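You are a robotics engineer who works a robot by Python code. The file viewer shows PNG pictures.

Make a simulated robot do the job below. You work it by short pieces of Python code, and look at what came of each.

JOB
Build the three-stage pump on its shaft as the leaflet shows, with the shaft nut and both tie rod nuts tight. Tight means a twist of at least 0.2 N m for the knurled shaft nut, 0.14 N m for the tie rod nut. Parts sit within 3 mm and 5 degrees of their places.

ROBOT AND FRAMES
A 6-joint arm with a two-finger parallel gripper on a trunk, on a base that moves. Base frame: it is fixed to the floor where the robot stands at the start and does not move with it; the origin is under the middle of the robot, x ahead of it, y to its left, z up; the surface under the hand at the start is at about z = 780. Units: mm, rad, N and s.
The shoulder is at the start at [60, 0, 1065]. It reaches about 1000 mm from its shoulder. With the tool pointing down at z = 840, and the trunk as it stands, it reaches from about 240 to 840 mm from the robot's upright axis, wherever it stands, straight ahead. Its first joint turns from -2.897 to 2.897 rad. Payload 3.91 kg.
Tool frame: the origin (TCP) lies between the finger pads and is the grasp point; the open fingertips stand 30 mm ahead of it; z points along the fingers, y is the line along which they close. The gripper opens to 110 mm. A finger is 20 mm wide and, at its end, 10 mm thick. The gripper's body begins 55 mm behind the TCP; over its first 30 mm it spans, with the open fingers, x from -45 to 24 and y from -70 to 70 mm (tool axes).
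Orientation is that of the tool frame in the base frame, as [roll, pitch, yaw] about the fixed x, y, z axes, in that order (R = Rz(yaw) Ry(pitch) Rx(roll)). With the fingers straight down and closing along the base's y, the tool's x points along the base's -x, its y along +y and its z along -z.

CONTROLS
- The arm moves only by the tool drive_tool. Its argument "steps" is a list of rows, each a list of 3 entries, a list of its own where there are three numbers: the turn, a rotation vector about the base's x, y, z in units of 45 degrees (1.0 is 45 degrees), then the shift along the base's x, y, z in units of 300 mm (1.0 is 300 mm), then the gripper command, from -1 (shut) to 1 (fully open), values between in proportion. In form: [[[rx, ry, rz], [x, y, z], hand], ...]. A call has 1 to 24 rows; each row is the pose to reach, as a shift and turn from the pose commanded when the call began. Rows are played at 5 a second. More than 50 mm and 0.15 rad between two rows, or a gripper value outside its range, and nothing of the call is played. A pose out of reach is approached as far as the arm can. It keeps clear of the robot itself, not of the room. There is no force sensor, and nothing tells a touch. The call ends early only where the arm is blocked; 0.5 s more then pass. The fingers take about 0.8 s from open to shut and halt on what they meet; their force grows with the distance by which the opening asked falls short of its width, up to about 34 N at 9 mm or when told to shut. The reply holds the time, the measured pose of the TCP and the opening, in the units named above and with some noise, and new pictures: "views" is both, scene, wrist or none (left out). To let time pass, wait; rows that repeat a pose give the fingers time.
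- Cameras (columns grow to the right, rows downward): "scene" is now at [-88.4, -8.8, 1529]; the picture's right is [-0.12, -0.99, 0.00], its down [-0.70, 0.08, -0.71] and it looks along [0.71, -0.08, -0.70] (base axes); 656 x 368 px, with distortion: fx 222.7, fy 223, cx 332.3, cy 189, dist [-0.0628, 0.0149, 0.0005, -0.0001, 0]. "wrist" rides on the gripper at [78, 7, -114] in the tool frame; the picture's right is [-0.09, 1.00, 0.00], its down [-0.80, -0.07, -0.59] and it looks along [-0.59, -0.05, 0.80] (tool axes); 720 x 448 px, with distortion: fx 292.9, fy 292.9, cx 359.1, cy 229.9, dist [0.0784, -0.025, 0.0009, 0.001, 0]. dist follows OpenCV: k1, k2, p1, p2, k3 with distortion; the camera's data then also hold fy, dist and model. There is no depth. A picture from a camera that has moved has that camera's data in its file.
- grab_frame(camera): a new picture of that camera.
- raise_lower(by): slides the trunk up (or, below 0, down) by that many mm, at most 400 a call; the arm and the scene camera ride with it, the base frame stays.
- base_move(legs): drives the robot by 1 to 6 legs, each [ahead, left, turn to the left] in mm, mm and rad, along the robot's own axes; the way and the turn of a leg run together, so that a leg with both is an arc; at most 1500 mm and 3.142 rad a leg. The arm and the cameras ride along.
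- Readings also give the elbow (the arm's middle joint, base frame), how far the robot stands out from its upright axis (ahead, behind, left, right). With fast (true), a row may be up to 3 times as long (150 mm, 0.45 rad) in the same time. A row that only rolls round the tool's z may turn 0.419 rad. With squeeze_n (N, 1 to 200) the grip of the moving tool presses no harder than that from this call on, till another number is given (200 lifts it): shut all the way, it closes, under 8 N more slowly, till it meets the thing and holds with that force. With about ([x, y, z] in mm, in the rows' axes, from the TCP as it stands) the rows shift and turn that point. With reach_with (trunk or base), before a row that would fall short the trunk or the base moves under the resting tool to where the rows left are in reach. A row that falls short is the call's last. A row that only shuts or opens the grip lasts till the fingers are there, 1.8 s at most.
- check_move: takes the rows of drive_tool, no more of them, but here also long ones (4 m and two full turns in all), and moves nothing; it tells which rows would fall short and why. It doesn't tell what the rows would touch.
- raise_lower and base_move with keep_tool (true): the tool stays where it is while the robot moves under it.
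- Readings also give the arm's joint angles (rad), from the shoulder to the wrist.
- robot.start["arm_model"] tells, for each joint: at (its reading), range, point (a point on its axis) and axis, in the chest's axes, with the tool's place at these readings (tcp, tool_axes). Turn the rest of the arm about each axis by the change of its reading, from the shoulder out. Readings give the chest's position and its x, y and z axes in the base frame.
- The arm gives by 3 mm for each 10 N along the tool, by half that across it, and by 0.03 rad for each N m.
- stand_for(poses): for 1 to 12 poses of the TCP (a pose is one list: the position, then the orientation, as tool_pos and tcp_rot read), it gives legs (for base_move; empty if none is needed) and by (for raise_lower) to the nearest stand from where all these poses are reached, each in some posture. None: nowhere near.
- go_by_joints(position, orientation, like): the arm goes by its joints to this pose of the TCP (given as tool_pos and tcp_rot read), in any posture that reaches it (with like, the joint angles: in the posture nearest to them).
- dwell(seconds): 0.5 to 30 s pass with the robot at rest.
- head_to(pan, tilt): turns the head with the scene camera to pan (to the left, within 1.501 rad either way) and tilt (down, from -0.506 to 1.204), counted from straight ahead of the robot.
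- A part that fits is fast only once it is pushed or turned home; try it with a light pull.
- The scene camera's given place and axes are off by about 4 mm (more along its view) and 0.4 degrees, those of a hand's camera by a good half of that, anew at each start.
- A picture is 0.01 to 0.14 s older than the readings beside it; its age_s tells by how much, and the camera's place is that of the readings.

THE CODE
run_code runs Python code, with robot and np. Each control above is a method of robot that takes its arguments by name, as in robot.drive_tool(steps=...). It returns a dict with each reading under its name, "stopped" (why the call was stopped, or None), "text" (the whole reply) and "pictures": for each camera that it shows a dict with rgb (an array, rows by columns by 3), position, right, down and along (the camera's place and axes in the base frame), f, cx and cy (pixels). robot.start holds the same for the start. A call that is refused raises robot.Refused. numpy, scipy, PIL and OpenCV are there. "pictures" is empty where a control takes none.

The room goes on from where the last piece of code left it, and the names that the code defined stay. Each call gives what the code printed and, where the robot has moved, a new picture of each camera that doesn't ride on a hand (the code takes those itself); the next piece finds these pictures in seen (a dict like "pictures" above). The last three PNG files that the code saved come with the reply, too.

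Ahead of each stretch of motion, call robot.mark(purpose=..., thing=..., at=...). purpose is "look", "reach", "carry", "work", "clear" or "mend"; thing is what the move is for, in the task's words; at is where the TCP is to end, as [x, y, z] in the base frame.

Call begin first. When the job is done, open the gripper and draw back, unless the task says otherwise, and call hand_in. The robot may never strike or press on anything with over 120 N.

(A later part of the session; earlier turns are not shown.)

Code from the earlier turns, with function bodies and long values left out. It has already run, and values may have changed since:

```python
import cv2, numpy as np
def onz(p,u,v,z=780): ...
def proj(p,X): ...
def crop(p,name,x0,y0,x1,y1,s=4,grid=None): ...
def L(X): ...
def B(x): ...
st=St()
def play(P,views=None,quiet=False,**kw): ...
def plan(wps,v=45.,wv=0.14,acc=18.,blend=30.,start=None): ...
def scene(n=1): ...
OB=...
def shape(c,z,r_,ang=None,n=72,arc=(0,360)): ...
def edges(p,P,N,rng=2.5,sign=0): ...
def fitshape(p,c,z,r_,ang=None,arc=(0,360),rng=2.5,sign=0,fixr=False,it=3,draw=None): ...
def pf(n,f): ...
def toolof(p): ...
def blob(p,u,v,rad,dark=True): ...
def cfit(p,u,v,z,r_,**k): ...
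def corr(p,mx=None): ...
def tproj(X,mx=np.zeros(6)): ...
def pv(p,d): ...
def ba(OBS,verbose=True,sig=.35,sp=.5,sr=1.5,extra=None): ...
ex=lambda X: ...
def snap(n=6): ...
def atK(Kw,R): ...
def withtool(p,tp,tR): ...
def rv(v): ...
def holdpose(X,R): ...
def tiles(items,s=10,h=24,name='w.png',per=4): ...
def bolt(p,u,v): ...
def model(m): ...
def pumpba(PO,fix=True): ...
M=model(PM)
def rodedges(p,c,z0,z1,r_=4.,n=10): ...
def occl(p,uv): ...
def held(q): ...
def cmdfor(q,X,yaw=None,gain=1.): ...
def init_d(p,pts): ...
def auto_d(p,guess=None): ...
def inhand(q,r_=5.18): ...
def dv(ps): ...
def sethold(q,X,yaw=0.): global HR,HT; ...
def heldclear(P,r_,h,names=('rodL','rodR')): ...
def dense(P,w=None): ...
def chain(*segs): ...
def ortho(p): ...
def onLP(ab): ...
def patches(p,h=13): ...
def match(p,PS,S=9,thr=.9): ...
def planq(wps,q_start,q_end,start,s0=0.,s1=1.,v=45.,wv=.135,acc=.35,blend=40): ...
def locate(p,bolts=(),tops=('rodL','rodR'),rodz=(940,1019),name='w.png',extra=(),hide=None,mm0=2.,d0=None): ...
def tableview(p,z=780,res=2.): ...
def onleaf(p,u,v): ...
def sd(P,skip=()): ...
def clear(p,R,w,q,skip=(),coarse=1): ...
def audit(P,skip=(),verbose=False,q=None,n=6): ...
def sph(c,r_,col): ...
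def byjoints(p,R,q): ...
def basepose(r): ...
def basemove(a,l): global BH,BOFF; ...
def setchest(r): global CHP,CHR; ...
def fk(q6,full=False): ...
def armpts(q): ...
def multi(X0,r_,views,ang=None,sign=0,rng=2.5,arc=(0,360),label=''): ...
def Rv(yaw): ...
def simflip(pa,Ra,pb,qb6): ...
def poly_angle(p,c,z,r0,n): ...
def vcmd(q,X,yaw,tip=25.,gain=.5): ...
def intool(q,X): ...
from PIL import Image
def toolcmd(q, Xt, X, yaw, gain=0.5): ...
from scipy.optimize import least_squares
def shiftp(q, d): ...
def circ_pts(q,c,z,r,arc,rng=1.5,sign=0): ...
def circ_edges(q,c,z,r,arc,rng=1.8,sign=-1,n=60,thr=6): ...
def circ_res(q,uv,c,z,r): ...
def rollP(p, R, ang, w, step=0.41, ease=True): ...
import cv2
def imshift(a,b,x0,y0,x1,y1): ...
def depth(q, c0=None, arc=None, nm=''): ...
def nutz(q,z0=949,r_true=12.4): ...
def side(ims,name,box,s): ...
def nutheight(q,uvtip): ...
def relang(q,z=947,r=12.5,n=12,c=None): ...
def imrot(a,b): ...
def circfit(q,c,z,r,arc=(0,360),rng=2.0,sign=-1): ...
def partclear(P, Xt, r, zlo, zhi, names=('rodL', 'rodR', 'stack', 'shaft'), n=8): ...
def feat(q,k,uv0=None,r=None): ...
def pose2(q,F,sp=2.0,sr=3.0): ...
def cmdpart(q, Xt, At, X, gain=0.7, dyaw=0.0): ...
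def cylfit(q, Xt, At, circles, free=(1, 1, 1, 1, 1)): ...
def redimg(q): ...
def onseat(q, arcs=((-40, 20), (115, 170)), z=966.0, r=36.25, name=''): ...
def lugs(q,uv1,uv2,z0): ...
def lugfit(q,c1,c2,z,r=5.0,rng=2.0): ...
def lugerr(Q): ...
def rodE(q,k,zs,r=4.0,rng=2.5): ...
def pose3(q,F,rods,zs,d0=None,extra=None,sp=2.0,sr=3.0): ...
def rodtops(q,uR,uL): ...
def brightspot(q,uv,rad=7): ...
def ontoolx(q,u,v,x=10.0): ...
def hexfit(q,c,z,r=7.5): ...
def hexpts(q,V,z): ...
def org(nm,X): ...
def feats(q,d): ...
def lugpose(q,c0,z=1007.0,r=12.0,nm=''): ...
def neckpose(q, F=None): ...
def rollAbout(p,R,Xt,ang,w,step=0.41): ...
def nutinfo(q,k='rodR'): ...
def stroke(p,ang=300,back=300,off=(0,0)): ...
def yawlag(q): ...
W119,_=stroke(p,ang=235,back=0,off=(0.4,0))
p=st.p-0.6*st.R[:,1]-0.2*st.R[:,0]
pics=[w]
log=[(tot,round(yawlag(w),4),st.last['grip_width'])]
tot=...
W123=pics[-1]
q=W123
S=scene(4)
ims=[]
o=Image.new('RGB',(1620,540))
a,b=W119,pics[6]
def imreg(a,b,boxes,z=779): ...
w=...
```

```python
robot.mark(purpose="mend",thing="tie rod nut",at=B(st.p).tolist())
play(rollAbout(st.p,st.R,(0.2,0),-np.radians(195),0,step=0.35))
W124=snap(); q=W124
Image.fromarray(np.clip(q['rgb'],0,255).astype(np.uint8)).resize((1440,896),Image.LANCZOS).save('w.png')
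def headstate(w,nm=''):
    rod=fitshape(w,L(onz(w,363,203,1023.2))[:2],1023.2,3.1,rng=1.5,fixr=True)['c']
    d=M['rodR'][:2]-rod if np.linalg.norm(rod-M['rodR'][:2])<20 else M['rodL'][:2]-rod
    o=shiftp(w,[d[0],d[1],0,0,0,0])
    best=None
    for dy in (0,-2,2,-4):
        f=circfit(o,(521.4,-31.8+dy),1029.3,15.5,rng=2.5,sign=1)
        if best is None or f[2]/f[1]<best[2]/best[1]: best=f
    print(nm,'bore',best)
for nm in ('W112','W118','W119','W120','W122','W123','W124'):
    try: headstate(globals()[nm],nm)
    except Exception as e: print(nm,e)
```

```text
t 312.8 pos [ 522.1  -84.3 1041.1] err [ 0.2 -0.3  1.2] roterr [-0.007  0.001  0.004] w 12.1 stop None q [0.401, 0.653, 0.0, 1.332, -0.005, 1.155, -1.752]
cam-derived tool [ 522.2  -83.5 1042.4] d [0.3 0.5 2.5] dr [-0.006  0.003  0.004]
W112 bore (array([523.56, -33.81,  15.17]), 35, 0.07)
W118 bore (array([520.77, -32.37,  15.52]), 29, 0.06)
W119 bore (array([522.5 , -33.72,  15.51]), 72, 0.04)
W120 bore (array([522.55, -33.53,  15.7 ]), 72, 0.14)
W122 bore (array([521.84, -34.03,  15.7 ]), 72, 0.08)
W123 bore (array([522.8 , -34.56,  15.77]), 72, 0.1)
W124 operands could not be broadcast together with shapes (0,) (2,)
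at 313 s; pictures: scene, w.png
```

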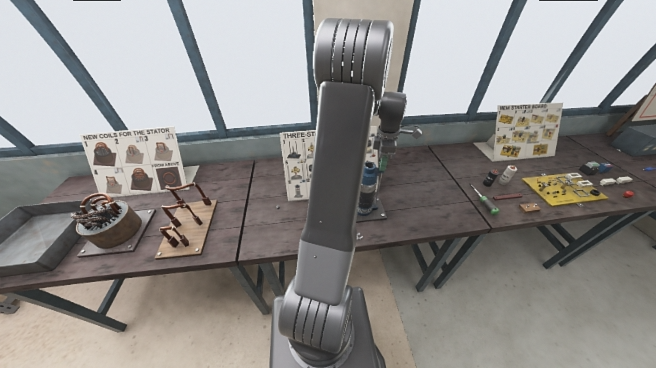

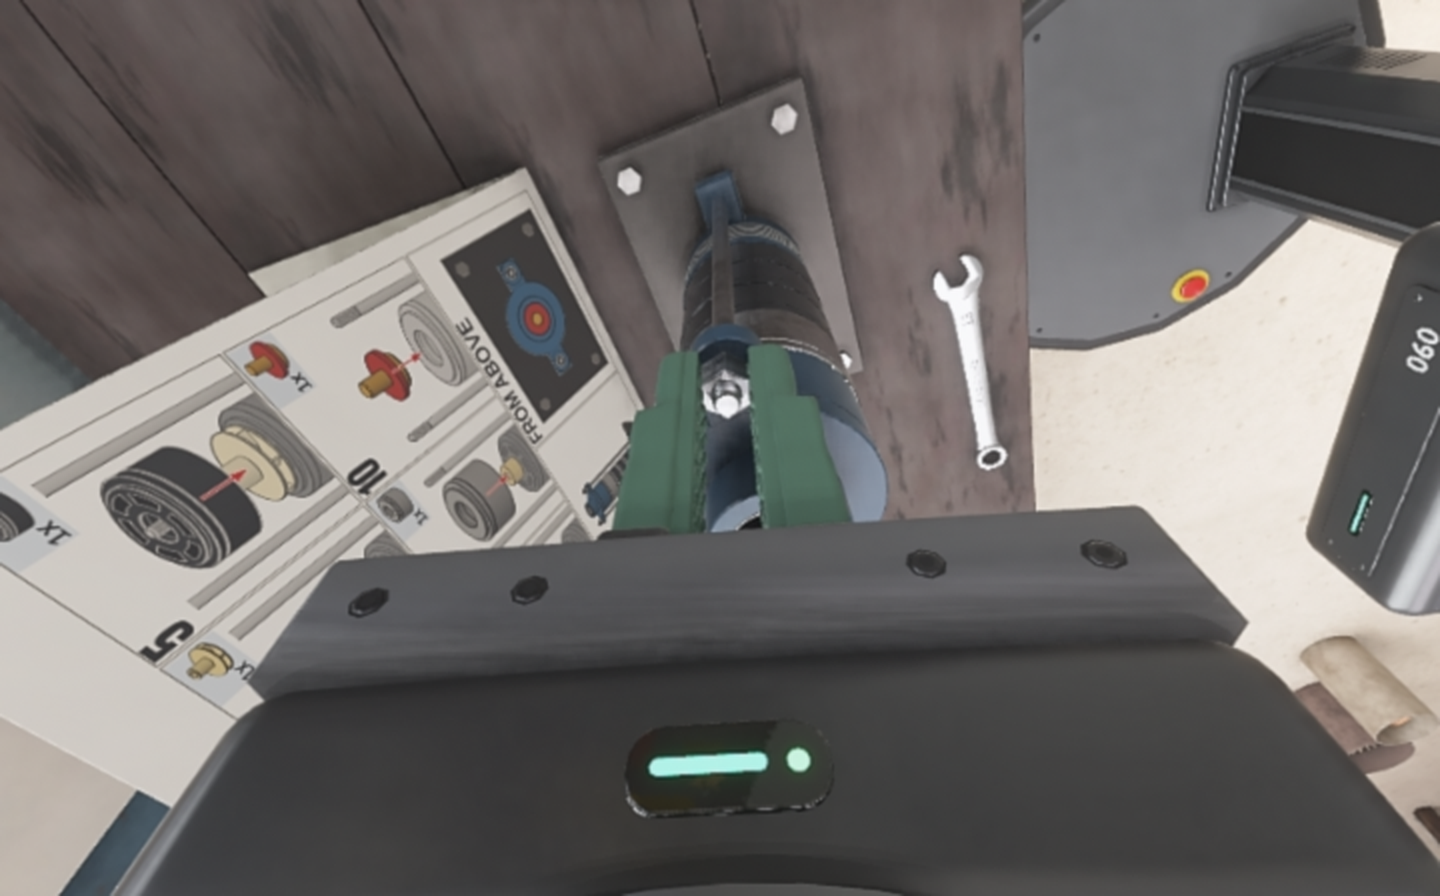

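```python
NAp=np.array([587.5,333.0,0])
for yw in (46.6,106.6,166.6):
    print(yw); audit([(NAp+[0,0,810],Rv(yw),28)],skip=('nutA',))
yaw0=(np.degrees(np.arctan2(st.R[1,0],st.R[0,0]))-180)%360; print(yaw0)
RSTATE=dict(p=st.p.copy(),R=st.R.copy(),yaw=yaw0)
p=st.p.copy()
robot.mark(purpose="clear",thing="tie rod nut",at=B(p+[0,0,45]).tolist())
play([(p,st.R,21),(p+[0,0,12],st.R,21),(p+[0,3,36],st.R,24),(p+[0,22,52],Rv(yaw0+4),28),(p+[0,48,56],Rv(yaw0+8),28)])
W125=snap(); q=W125
Image.fromarray(np.clip(q['rgb'],0,255).astype(np.uint8)).resize((1440,896),Image.LANCZOS).save('w.png')
crop(q,'n.png',290,80,440,250,7,False)
```

```text
46.6
rows 1 q end [-23.  60.  80.  -0.  40. -24.] maxstep  lim margin [141.  58.  72. 164.  75. 148.] min|q5| 40.0
{'fing-table': 0.0, 'body-leaflet': 10.2, 'fing-leaflet': 22.2, 'wrist-leaflet': 47.3, 'body-gusset': 68.4, 'body-table': 85.0}
106.6
rows 1 q end [-23.  60.  80.  -0.  40. -84.] maxstep  lim margin [141.  58.  72. 164.  75.  88.] min|q5| 40.0
{'fing-table': 0.0, 'body-leaflet': 32.0, 'fing-leaflet': 32.9, 'wrist-leaflet': 47.2, 'cam-leaflet': 59.5, 'cam-gusset': 71.3}
166.6
rows 1 q end [ -23.   60.   80.   -0.   40. -144.] maxstep  lim margin [141.  58.  72. 164.  75.  28.] min|q5| 40.0
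{'fing-table': 0.0, 'cam-leaflet': 14.4, 'wrist-leaflet': 24.9, 'fing-leaflet': 27.3, 'body-leaflet': 52.1, 'cam-gusset': 75.5}
77.00000939373615
t 314.7 pos [ 520.9  -36.2 1097.1] err [-0.9 -0.2  1.2] roterr [-0.005 -0.005 -0.006] w 28.0 stop None q [0.316, 0.541, 0.0, 1.339, -0.003, 1.255, -1.799]
cam-derived tool [ 522.   -33.6 1097.9] d [0.1 2.4 2. ] dr [-0.004 -0.006 -0.002]
at 315 s; pictures: scene, w.png, n.png
```

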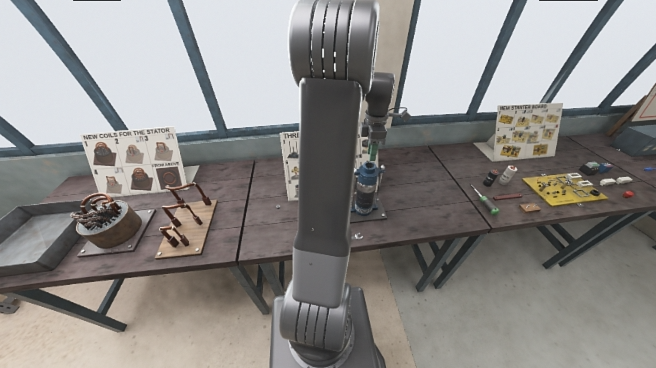

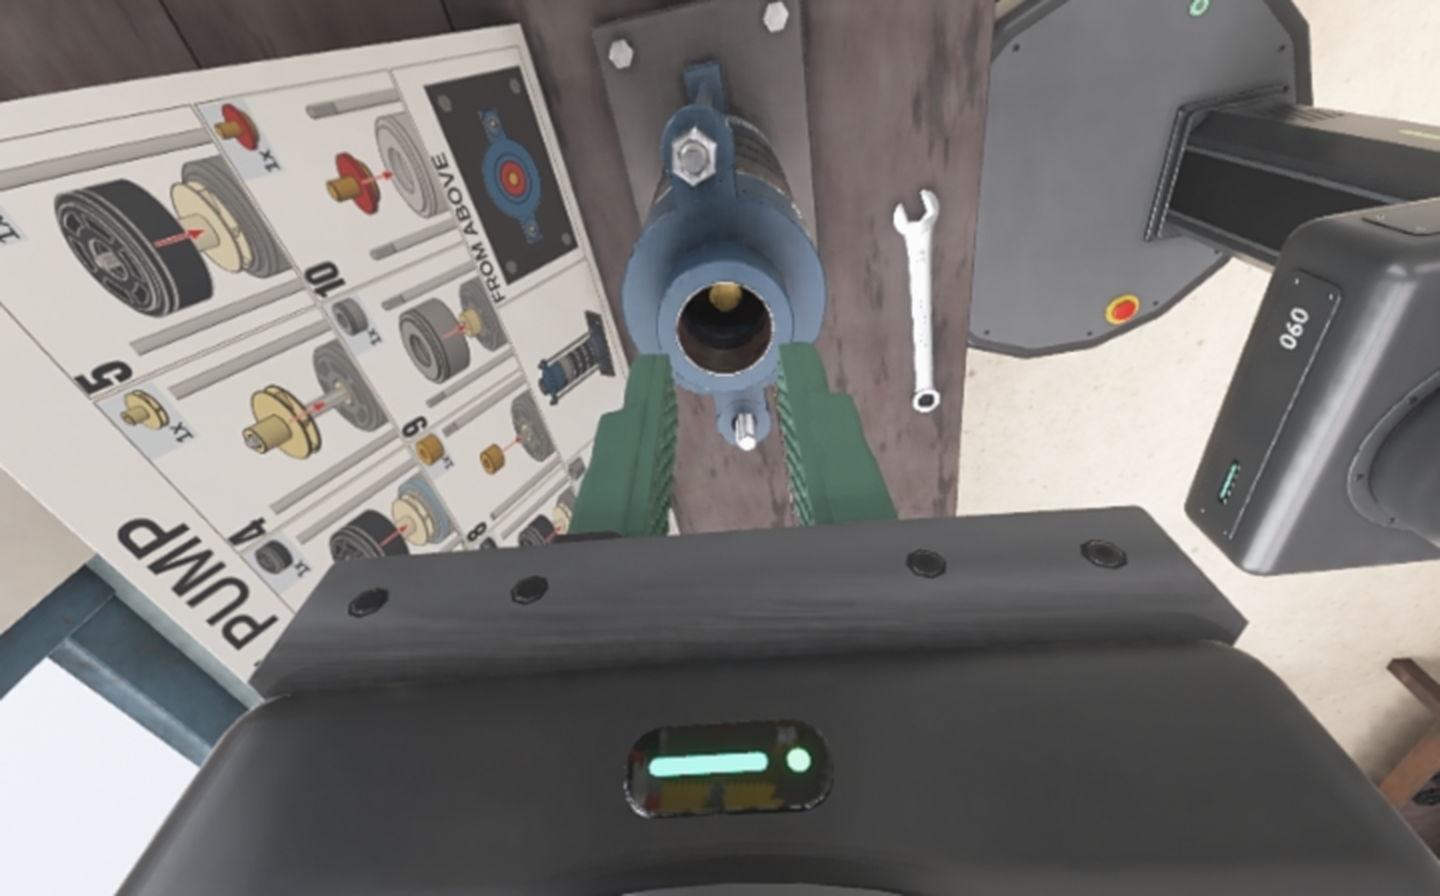

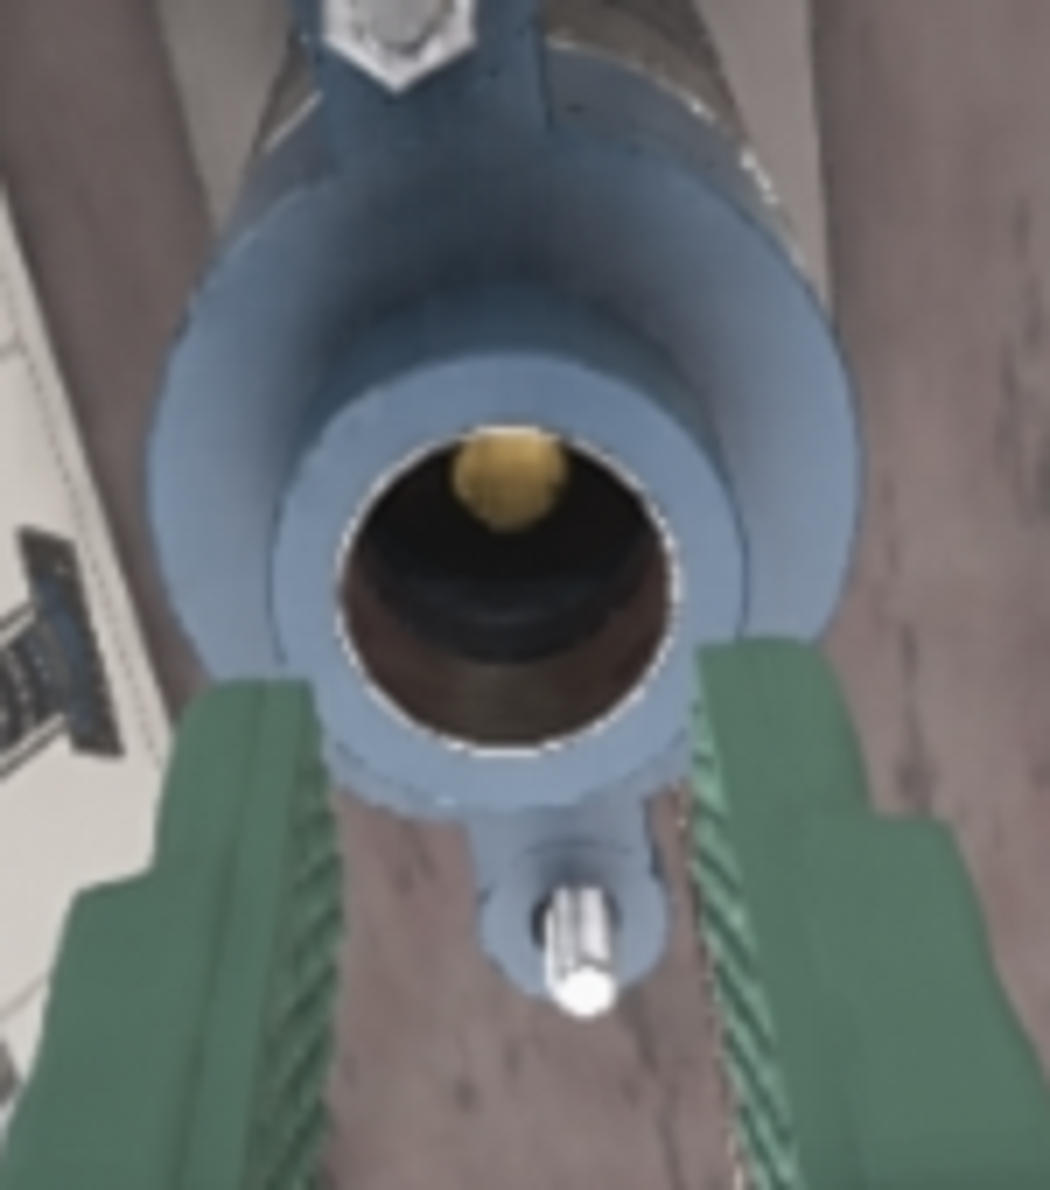

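```python
q=W125
F=feats(q,{'rodR':(346.3,77.3),'rodL':(290+585/7-.5,80+992/7-.5),'bRF':(310.3,26.3),'bRN':(387.8,8)}); print(F)
Q125=pose2(q,F)
Q=Q125
for z in (1028,1029.3,1030.5): print(z,'bore',circfit(Q,(521.4,-31.8),z,15.45,sign=1,rng=3))
print('body',circfit(Q,(521.4,-31.8),1006.7,36.3,arc=(-70,30),rng=3),circfit(Q,(521.4,-31.8),1006.7,36.3,arc=(150,240),rng=3))
print('stem',circfit(Q,(521.4,-31.8),992.5,6,arc=(0,180),rng=2))
for z in (1006.7,1008): print('lugL',z,fitshape(Q,M['rodL'][:2],z,11.8,arc=(-30,210),rng=2,fixr=True)['c'],'hole front',L(onz(Q,290+575/7-.5,80+886/7-.5,z)))
print('lugR',fitshape(Q,M['rodR'][:2],1006.7,11.8,arc=(170,370),rng=2,fixr=True)['c'])
side([q],'n.png',(320,40,375,110),12)
```

```text
{'rodR': array([346.69,  77.64]), 'rodL': array([373.26, 221.35]), 'bRF': array([310.04,  26.66]), 'bRN': array([387.46,   7.9 ])}
pose2 [-0.03 -0.02 -0.98 -7.11  6.26  1.41] res px [-0.27  0.19  0.22 -0.19 -0.08 -0.1   0.29 -0.01]
1028 bore (array([522.26, -31.56,  15.5 ]), 72, 0.07)
1029.3 bore (array([522.18, -32.11,  15.39]), 72, 0.07)
1030.5 bore (array([522.11, -32.62,  15.29]), 72, 0.07)
body (array([521.22, -31.71,  37.35]), 67, 0.12) (array([523.37, -31.4 ,  37.1 ]), 66, 0.07)
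stem (array([521.89, -30.73,   5.97]), 72, 0.09)
lugL 1006.7 [521.7   18.35] hole front [ 521.866   13.636 1006.7  ]
lugL 1008 [521.47  17.56] hole front [ 521.795   12.854 1008.   ]
lugR [521.61 -81.55]
at 315 s; pictures: n.png
```

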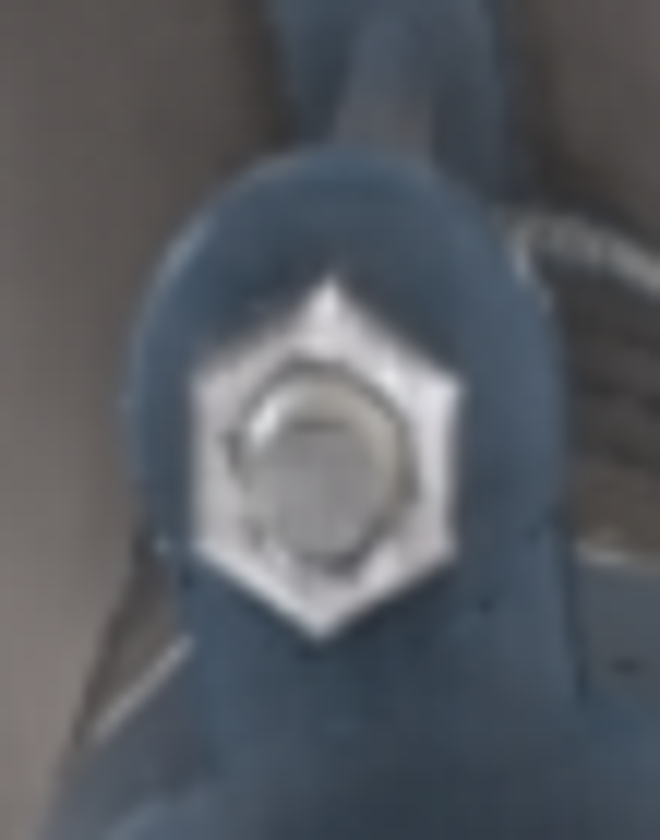

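```python
RNUT=hexpts(Q125,np.array([320-.5,40-.5])+np.array([(331,272),(465,383),(455,553),(320,645),(192,545),(193,378)])/12,1017.3); print(RNUT)
wps=[(np.array([535,120,1085.]),Rv(98),28),(np.array([580,320,960.]),Rv(106.6),28),(NAp+[0,0,900],Rv(106.6),28),(NAp+[0,0,840],Rv(106.6),28)]
P=plan(wps,v=48,blend=30)
audit(P)
robot.mark(purpose="reach",thing="tie rod nut",at=B(NAp+[0,0,811]).tolist())
play(P)
W126=snap(); q=W126
crop(q,'n.png',320,130,410,220,10,False)
```

```text
(array([522.618, -81.493]), np.float64(7.644707130976361), np.float64(17.495893576163432))
rows 13 q end [-23.  57.  80.  -0.  43. -84.] maxstep [6. 5. 2. 0. 5. 3.] lim margin [141.  61.  67. 164.  43.  69.] min|q5| 43.0
{'fing-nutA': 21.6, 'fing-table': 30.0, 'fing-neck': 34.1, 'fing-leaflet': 37.3, 'body-leaflet': 37.5, 'fing-rodL': 40.0}
t 318.2 pos [586.8 333.6 842.4] err [-0.7  0.6  2.4] roterr [-0.001 -0.001  0.002] w 28.0 stop None q [-0.393, 0.986, 0.0, 1.401, 0.0, 0.752, -1.477]
cam-derived tool [587.4 334.3 842.3] d [-0.1  1.3  2.3] dr [-0.002  0.002  0.005]
at 318 s; pictures: scene, n.png
```

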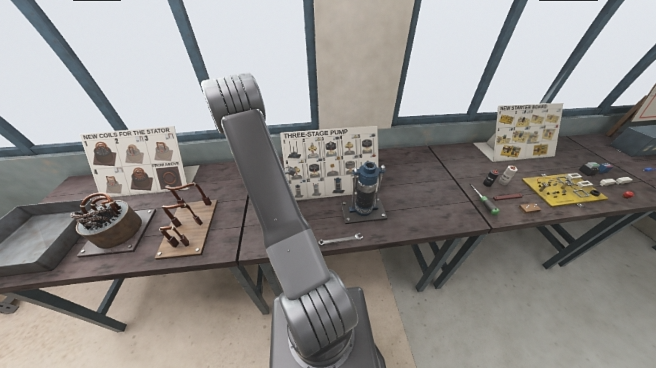

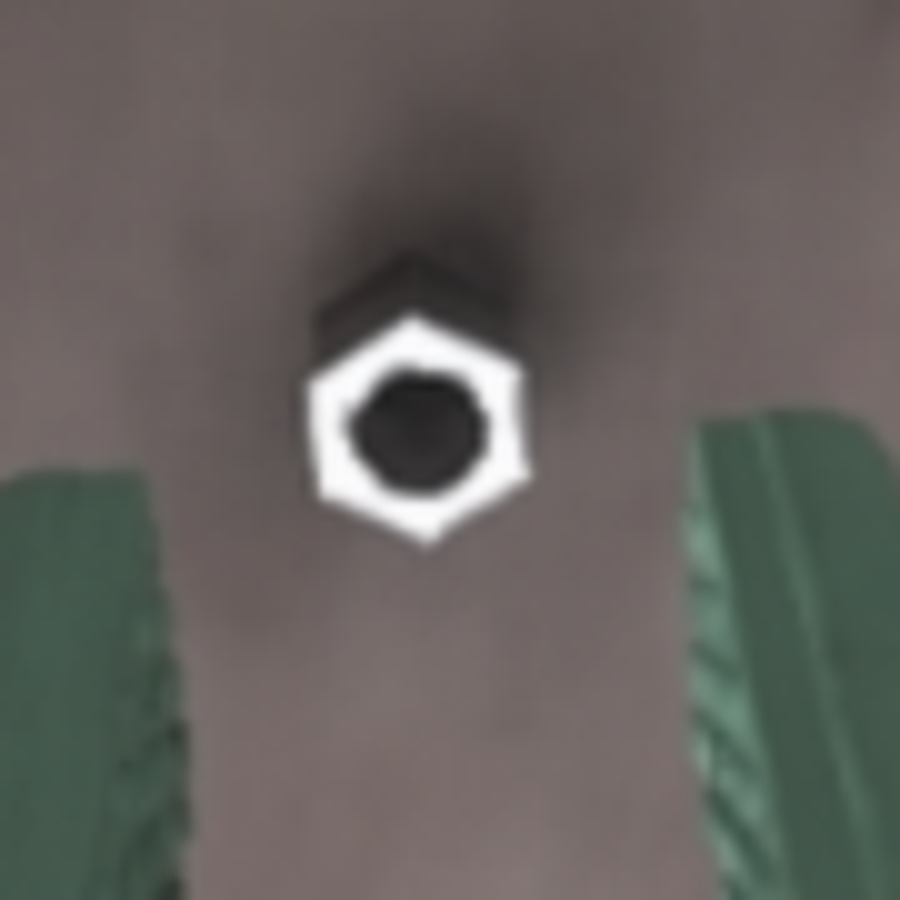

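```python
q=W126
c,r,a=hexpts(q,np.array([320-.5,130-.5])+np.array([(413,311),(524,371),(533,478),(427,549),(318,497),(305,385)])/10,788.7); print(c,r,a)
f=circfit(q,c,788.7,4.3,rng=1.2,sign=1); print(f,intool(q,np.r_[f[0][:2],788.7]))
p,R=vcmd(q,np.array([f[0][0],f[0][1],782.3]),60+a,tip=30,gain=0.6); print(p)
play([(p+[0,0,19],R,25),(p+[0,0,6],R,25),(p,R,25)])
W127=snap(); q=W127
f=circfit(q,f[0],788.7,4.3,rng=2,sign=1); print(f,intool(q,np.r_[f[0][:2],788.7]))
crop(q,'n.png',320,140,410,230,10,False)
```

```text
[587.333 335.363] 7.768691839533447 46.050349446683846
(array([587.34, 335.35,   4.25]), 72, 0.07) [-1.081 -0.416 53.612]
[587.488 334.089 809.986]
t 319.3 pos [587.6 334.3 810.5] err [0.1 0.2 0.5] roterr [-0.002  0.003  0.004] w 25.1 stop None q [-0.394, 1.045, 0.0, 1.391, -0.002, 0.705, -1.466]
cam-derived tool [587.8 335.  811.4] d [0.4 0.9 1.4] dr [-0.002  0.003  0.006]
(array([586.51, 334.57,   4.28]), 72, 0.11) [ 0.047  1.363 22.664]
at 319 s; pictures: scene, n.png
```

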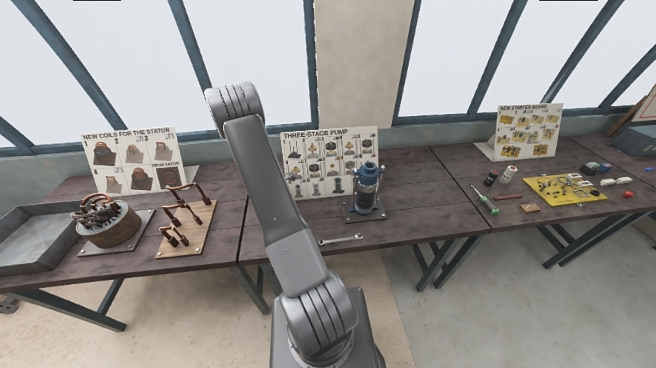

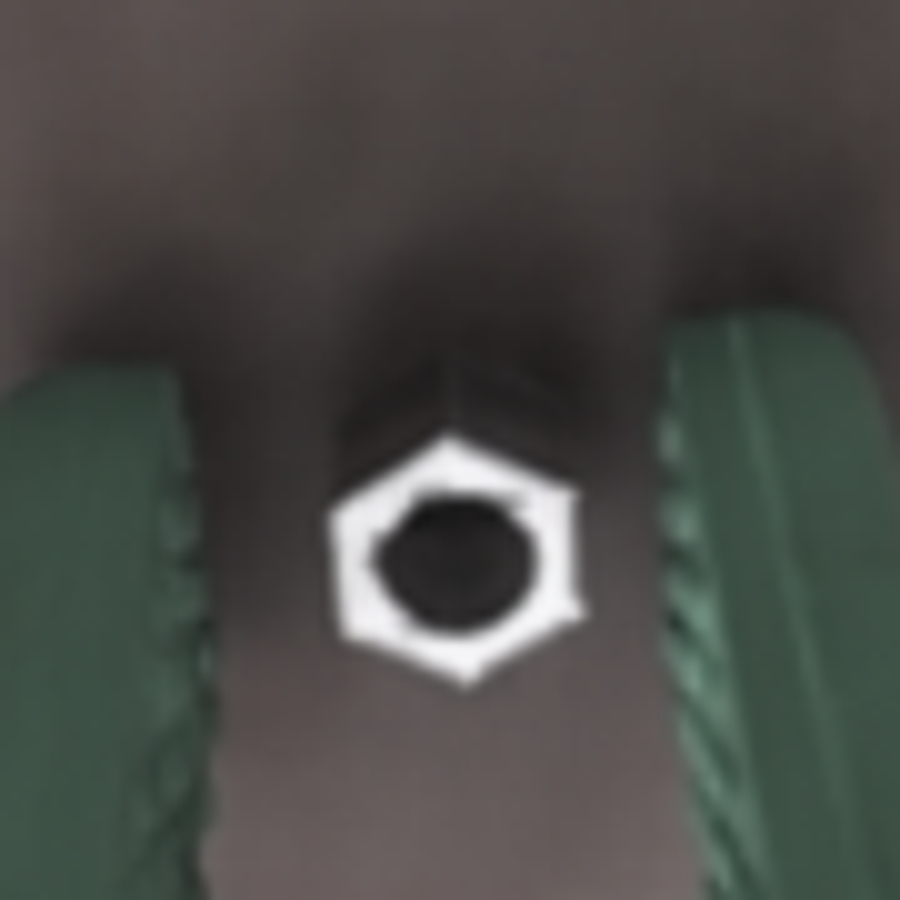

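```python
p=st.p+0.8*st.R[:,1]
play([(p,st.R,0)])
W128=snap(); q=W128
f=circfit(q,f[0],788.7,4.25,rng=2,sign=1); TN=intool(q,np.r_[f[0][:2],788.7]); print(f,TN)
TA=q['tR'].T@np.array([0,0,1.]); print(TA)
OB.pop('nutA',None)
RLp=np.array([M['rodL'][0],M['rodL'][1],0])
wps=[(np.array([580,328,890.]),Rv(108),0),(np.array([535,190,1060.]),Rv(135),0),(np.array([523,60,1086.]),Rv(151),0),(RLp+[0,0,1080],Rv(153),0)]
P=plan(wps,v=45,blend=25)
audit([(a,b,13) for a,b,c in P])
print(partclear(P,TN,7.5,-10.5,0,names=('rodL','rodR','stack','neck','lugL')))
if 11<st.last['grip_width']<14.5:
    robot.mark(purpose="carry",thing="tie rod nut",at=B(RLp+[0,0,1045]).tolist())
    play(P)
    W129=snap(); q=W129
    Image.fromarray(np.clip(q['rgb'],0,255).astype(np.uint8)).resize((1440,896),Image.LANCZOS).save('w.png')
    side([W128,q],'n.png',(330,135,400,225),10)
```

```text
t 320.0 pos [586.9 334.2 810.6] err [0.2 0.3 0.6] roterr [-0.006 -0.006  0.005] w 12.1 stop None q [-0.396, 1.044, 0.0, 1.4, -0.009, 0.693, -1.457]
cam-derived tool [587.  335.5 812.2] d [0.3 1.6 2.2] dr [-0.002 -0.005  0.006]
(array([586.95, 336.51,   4.25]), 72, 0.07) [-1.043 -0.134 23.501]
[ 0.003 -0.005 -1.   ]
rows 13 q end [  12.   30.   82.   -0.   69. -166.] maxstep [ 5.  5.  2.  0.  4. 11.] lim margin [141.  59.  65. 164.  46.   6.] min|q5| 41.0
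{'fing-table': 11.0, 'fing-neck': 21.7, 'fing-rodL': 26.6, 'body-leaflet': 34.0, 'fing-leaflet': 34.6, 'fing-stack': 43.0}
{'rodL': np.float64(22.5), 'rodR': np.float64(91.9), 'stack': np.float64(39.5), 'neck': np.float64(25.5), 'lugL': np.float64(39.0)}
t 323.6 pos [ 521.    18.  1080.8] err [-0.6  0.6  0.8] roterr [ 0.004  0.    -0.006] w 12.1 stop None q [0.216, 0.517, 0.0, 1.422, 0.003, 1.201, -2.889]
cam-derived tool [ 520.9   19.2 1081.5] d [-0.7  1.8  1.5] dr [ 0.004 -0.    -0.002]
at 324 s; pictures: scene, w.png, n.png
```

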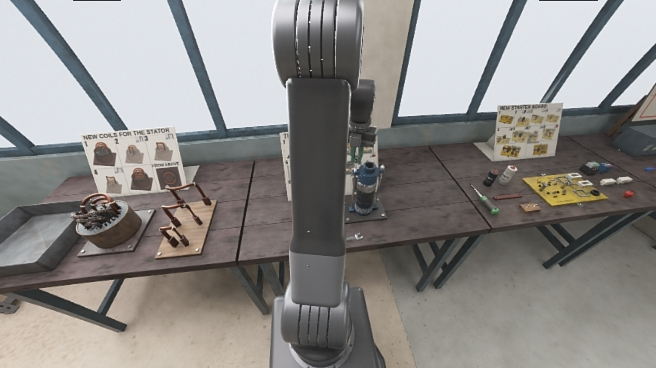

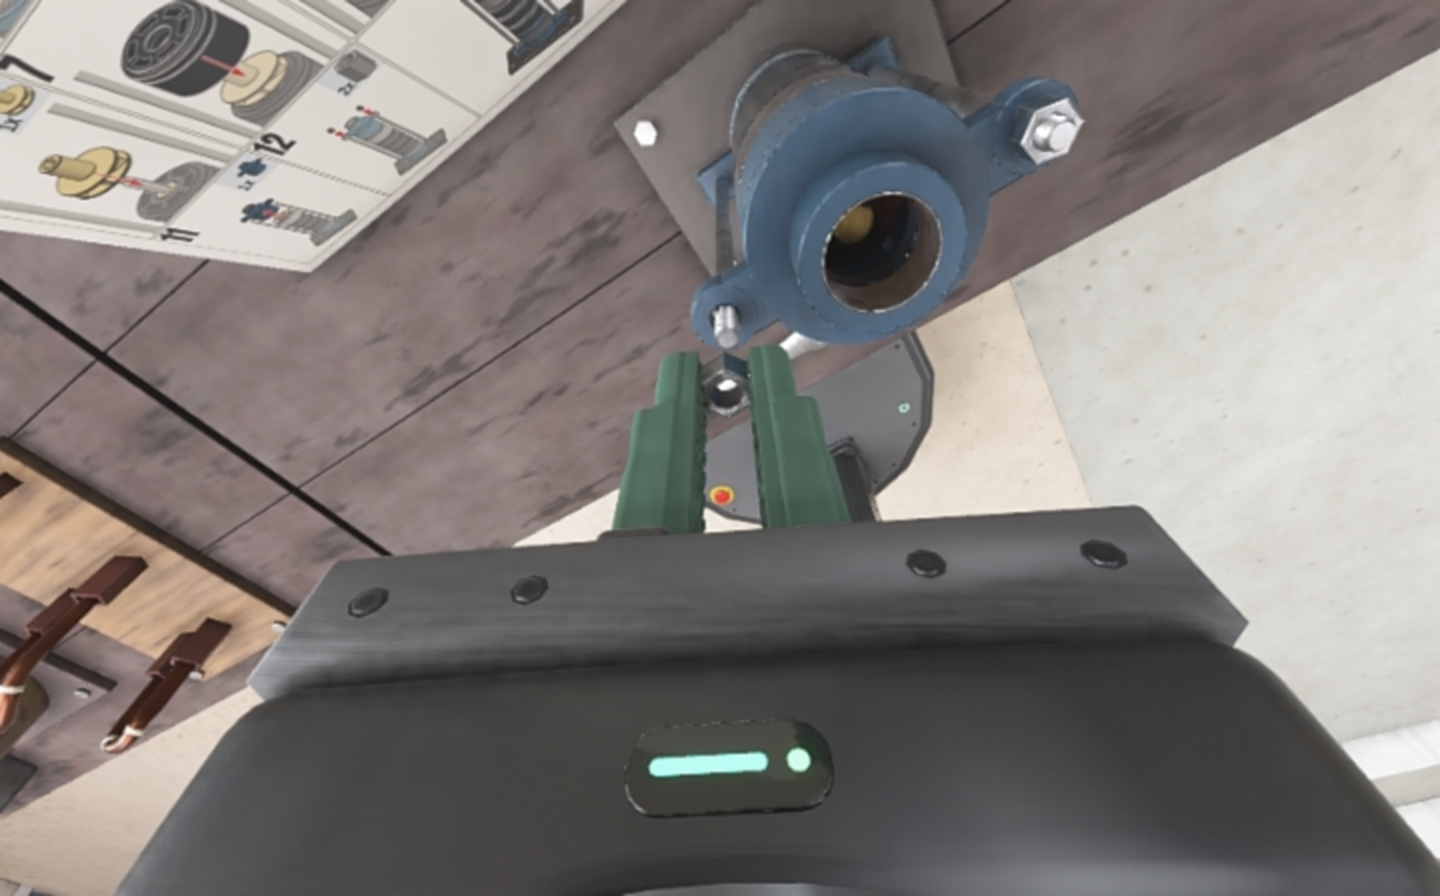

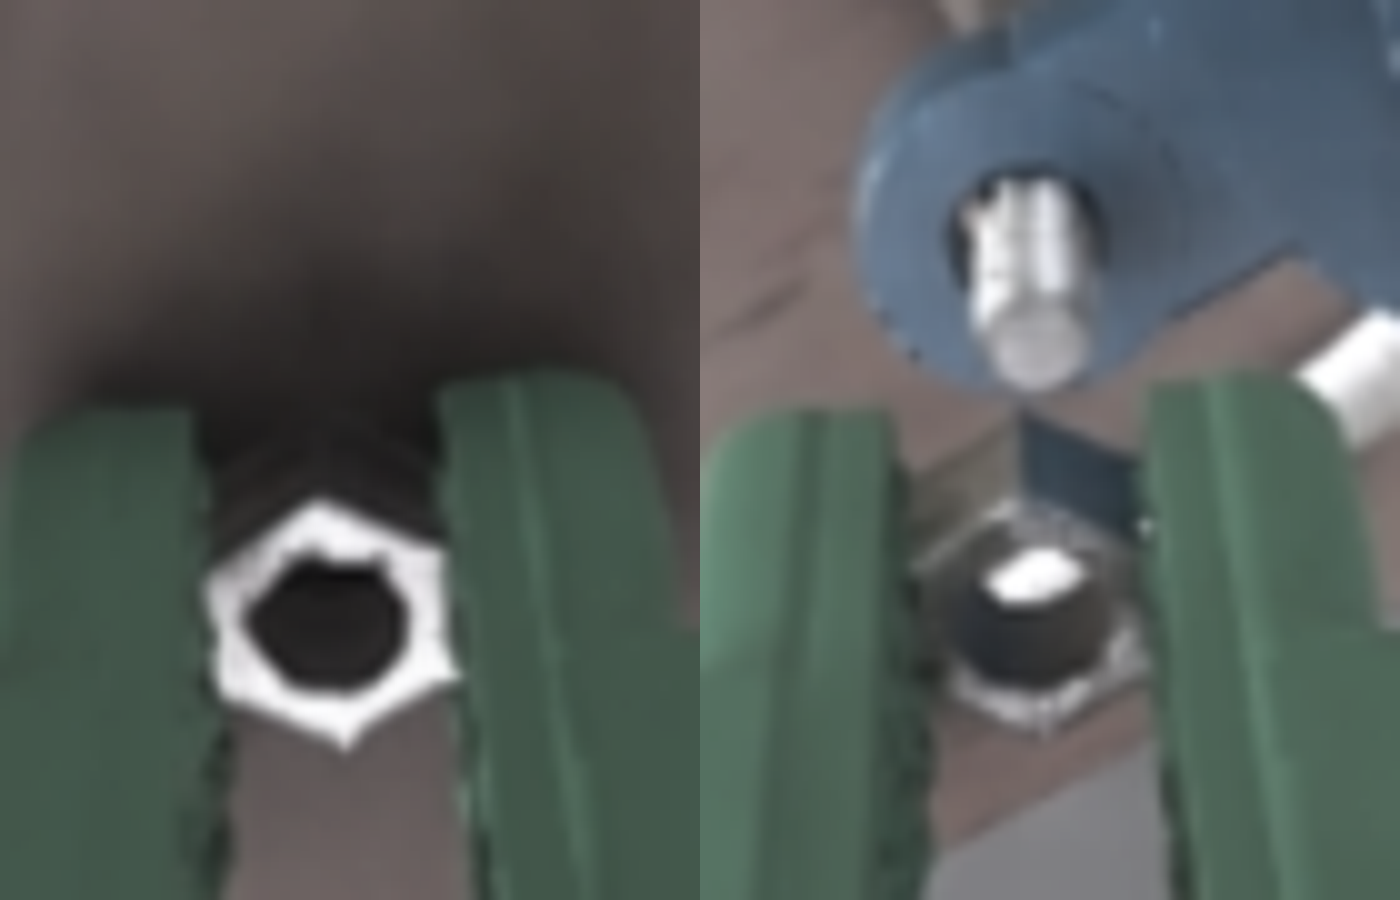

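```python
q=W129
TN=np.array([-0.85,-0.13,23.1]); TA=np.array([0,-0.002,-1.]); TB=TN-10.5*TA
F=feats(q,{'rodL':(363.3,169.1),'rodR':(530.8,66.8),'bLF':(322.3,65.8)}); print(F)
Q129=pose2(q,F)
print('nut bottom',Q129['tp']+Q129['tR']@TB,Q129['tR']@TA,M['rodL'])
BORE=circfit(Q129,(521.8,-31.8),1029.0,15.45,sign=1,rng=3)[0]; print('bore',BORE)
p,R=cmdpart(Q129,TB,TA,RLp+[0,0,1026.0],gain=0.6)
play(plan([(p,R,0)],v=12,acc=8))
W130=snap(); q=W130
def pose4(w,names,d0,bore=True):
    o=shiftp(w,d0)
    F=feats(w,{k:proj(o,B(np.array(M[k])))[0] for k in names})
    c=circfit(o,BORE,1029.0,BORE[2],sign=1,rng=3.5)[0]
    uv=circ_edges(o,c,1029.0,c[2],(0,360),rng=1.3,sign=1,n=36)
    def res(d):
        o=shiftp(w,d)
        return np.concatenate([circ_res(o,uv,BORE,1029.0,BORE[2])/0.3]+[(proj(o,B(np.array(M[k])))[0]-u)/0.35 for k,u in F.items()]+[np.array(d[:3])/2,np.array(d[3:])/3])
    so=least_squares(res,np.zeros(6),loss='soft_l1',jac='3-point'); o=shiftp(w,so.x); o['dd']=so.x
    print('pose4',np.round(so.x,1),len(uv),np.round(so.fun[len(uv):-6]*0.35,2)); return o
Q130=pose4(q,('bLF','rodR'),np.r_[Q129['tp']-W129['tp'],0,0,0])
print('nut bottom',Q130['tp']+Q130['tR']@TB,Q130['tR']@TA,M['rodL'])
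side([q],'n.png',(330,135,400,225),10)
```

```text
{'rodL': array([363.24, 168.98]), 'rodR': array([531.1 ,  67.88]), 'bLF': array([322.29,  66.31])}
pose2 [ 1.95 -1.69  0.06 -2.17  2.47  1.49] res px [-0.08  0.09 -0.01 -0.11  0.22  0.03]
nut bottom [ 522.051   18.092 1047.918] [0.003 0.    1.   ] [ 521.623   17.406 1023.2  ]
bore [521.89 -32.88  15.51]
t 324.5 pos [ 523.2   18.8 1059.5] err [2.  2.1 1.4] roterr [ 0.004  0.002 -0.006] w 12.1 stop None q [0.218, 0.545, 0.0, 1.45, 0.003, 1.145, -2.892]
cam-derived tool [ 520.3   17.6 1060.2] d [-0.9  0.9  2.1] dr [ 0.004  0.004 -0.002]
pose4 [ 2.7 -0.  -0.1 -2.9  1.2  0.2] 36 [ 0.07  0.07  1.73 -0.  ]
nut bottom [ 522.145   18.138 1026.503] [0.004 0.001 1.   ] [ 521.623   17.406 1023.2  ]
at 325 s; pictures: scene, n.png
```

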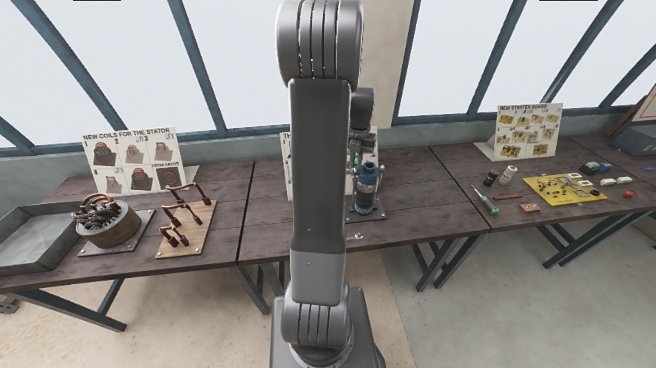

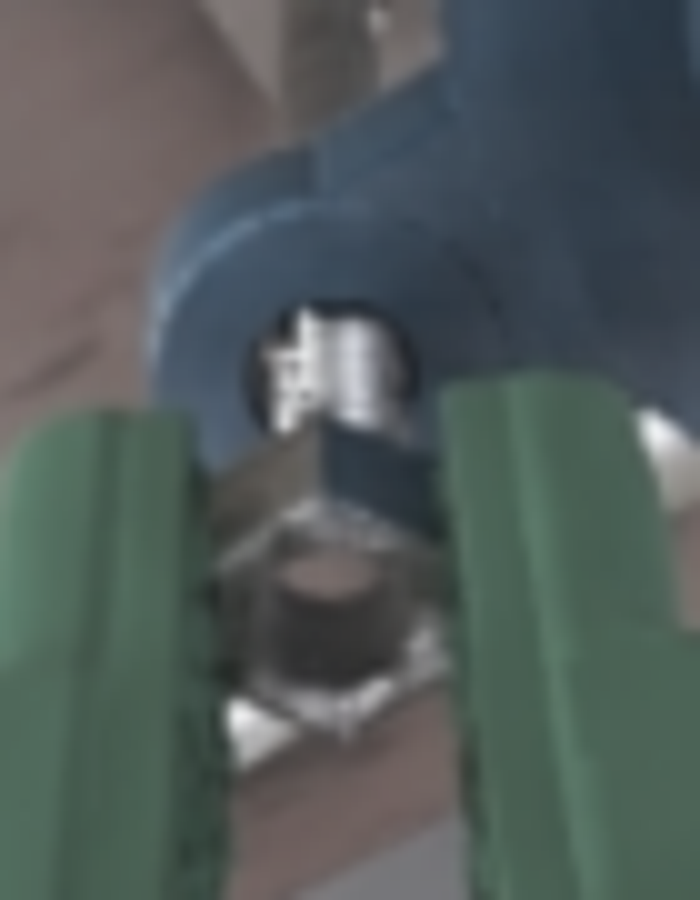

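```python
p=st.p+[-0.6,-0.8,0]
play([(p+[0,0,-1.5],st.R,0),(p+[0,0,-4],st.R,0),(p+[0,0,-7.2],st.R,0)])
W131=snap(); q=W131
side([W130,q],'n.png',(330,135,400,225),10)
Q131=pose4(q,('bLF',),Q130['dd'])
print('nut bottom',Q131['tp']+Q131['tR']@TB,Q131['tR']@TA,M['rodL'])
```

```text
t 325.5 pos [ 522.1   17.5 1051. ] err [1.6 1.6 0.1] roterr [ 0.004  0.002 -0.006] w 12.1 stop None q [0.218, 0.553, 0.0, 1.461, 0.003, 1.127, -2.892]
cam-derived tool [ 520.7   17.6 1051.9] d [0.1 1.7 1. ] dr [ 0.004  0.005 -0.003]
pose4 [ 1.6 -0.1 -0.  -2.3 -0.3 -0.3] 36 [ 0.06 -0.08]
nut bottom [ 521.508   18.025 1018.232] [ 0.004 -0.     1.   ] [ 521.623   17.406 1023.2  ]
at 325 s; pictures: scene, n.png
```

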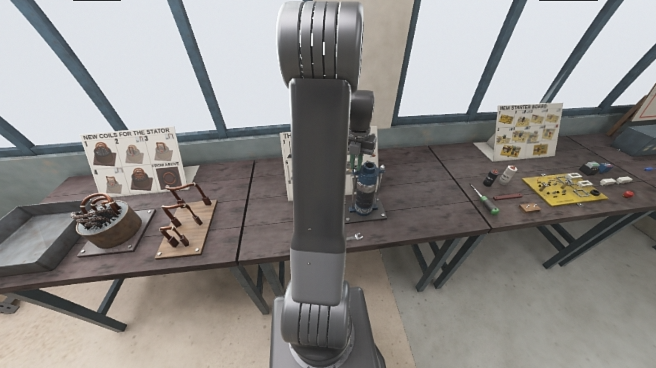

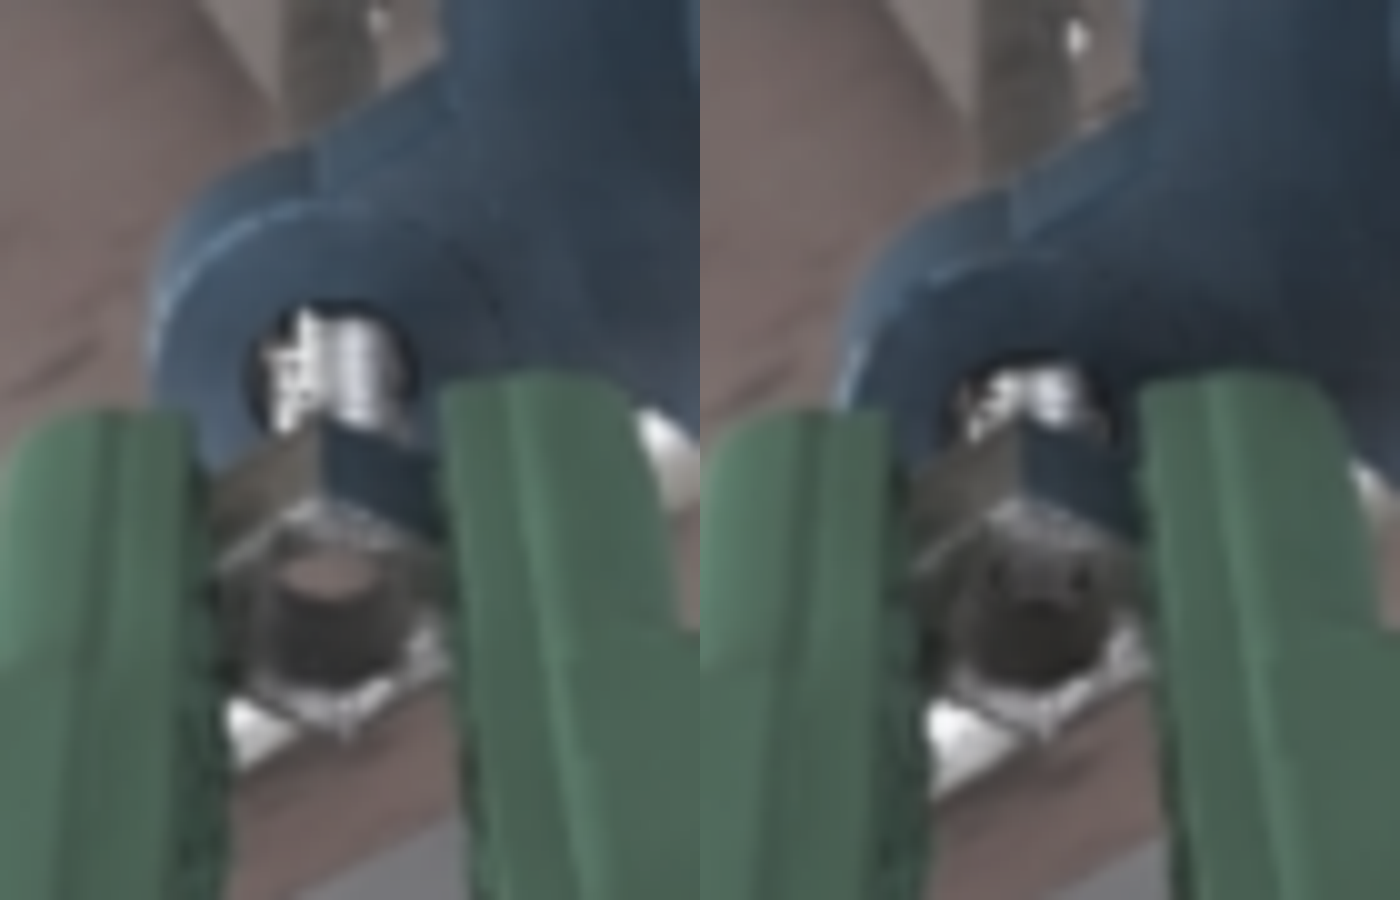

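```python
p=st.p+[0,0,-8.8]
robot.mark(purpose="work",thing="tie rod nut",at=B(p).tolist())
play([(p+[0,0,4],st.R,0),(p,st.R,0)])
W132=snap()
play(rollAbout(p,st.R,TN,np.radians(300),0))
W133=snap()
c=st.p+st.R@np.array([TN[0],TN[1],0])
play([(st.p,st.R,21),(c,st.R,21)]+rollP(c,st.R,-np.radians(300),21))
W134=snap()
side([W132,W133,W134],'n.png',(335,150,395,220),9)
for w in (W132,W134):
    Q=pose4(w,('bLF',),Q131['dd']); print(Q['tp'],'rod in tool',intool(Q,M['rodL']))
```

```text
t 326.1 pos [ 520.8   15.7 1043.5] err [ 0.3 -0.3  1.4] roterr [ 0.003  0.003 -0.006] w 12.1 stop None q [0.218, 0.564, 0.0, 1.47, 0.003, 1.108, -2.89]
cam-derived tool [ 521.2   17.7 1045. ] d [0.7 1.7 2.9] dr [ 0.003  0.003 -0.002]
t 329.3 pos [ 522.    16.2 1043. ] err [ 1.4 -0.6  0.9] roterr [-0.001  0.002  0.001] w 12.1 stop None q [0.218, 0.564, 0.0, 1.473, 0.0, 1.101, 2.34]
cam-derived tool [ 520.4   15.7 1043.3] d [-0.2 -1.1  1.2] dr [-0.001 -0.001  0.003]
t 333.2 pos [ 521.7   17.2 1043. ] err [1.9 0.8 0.9] roterr [-0.001 -0.002  0.004] w 21.0 stop None q [0.218, 0.562, 0.0, 1.477, 0.0, 1.098, -2.897]
cam-derived tool [ 520.1   16.8 1044.3] d [0.3 0.4 2.2] dr [-0.001 -0.002  0.005]
pose4 [ 0.7 -0.6 -0.6 -2.8  1.4  0.1] 36 [ 0.12 -0.01]
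[ 521.873   17.058 1044.399] rod in tool [-0.327 -0.21  21.2  ]
pose4 [ 1.   0.7 -0.7 -3.  -0.2 -0.4] 36 [ 0.07 -0.08]
[ 521.112   17.587 1043.599] rod in tool [ 0.427 -0.091 20.401]
at 333 s; pictures: scene, n.png
```

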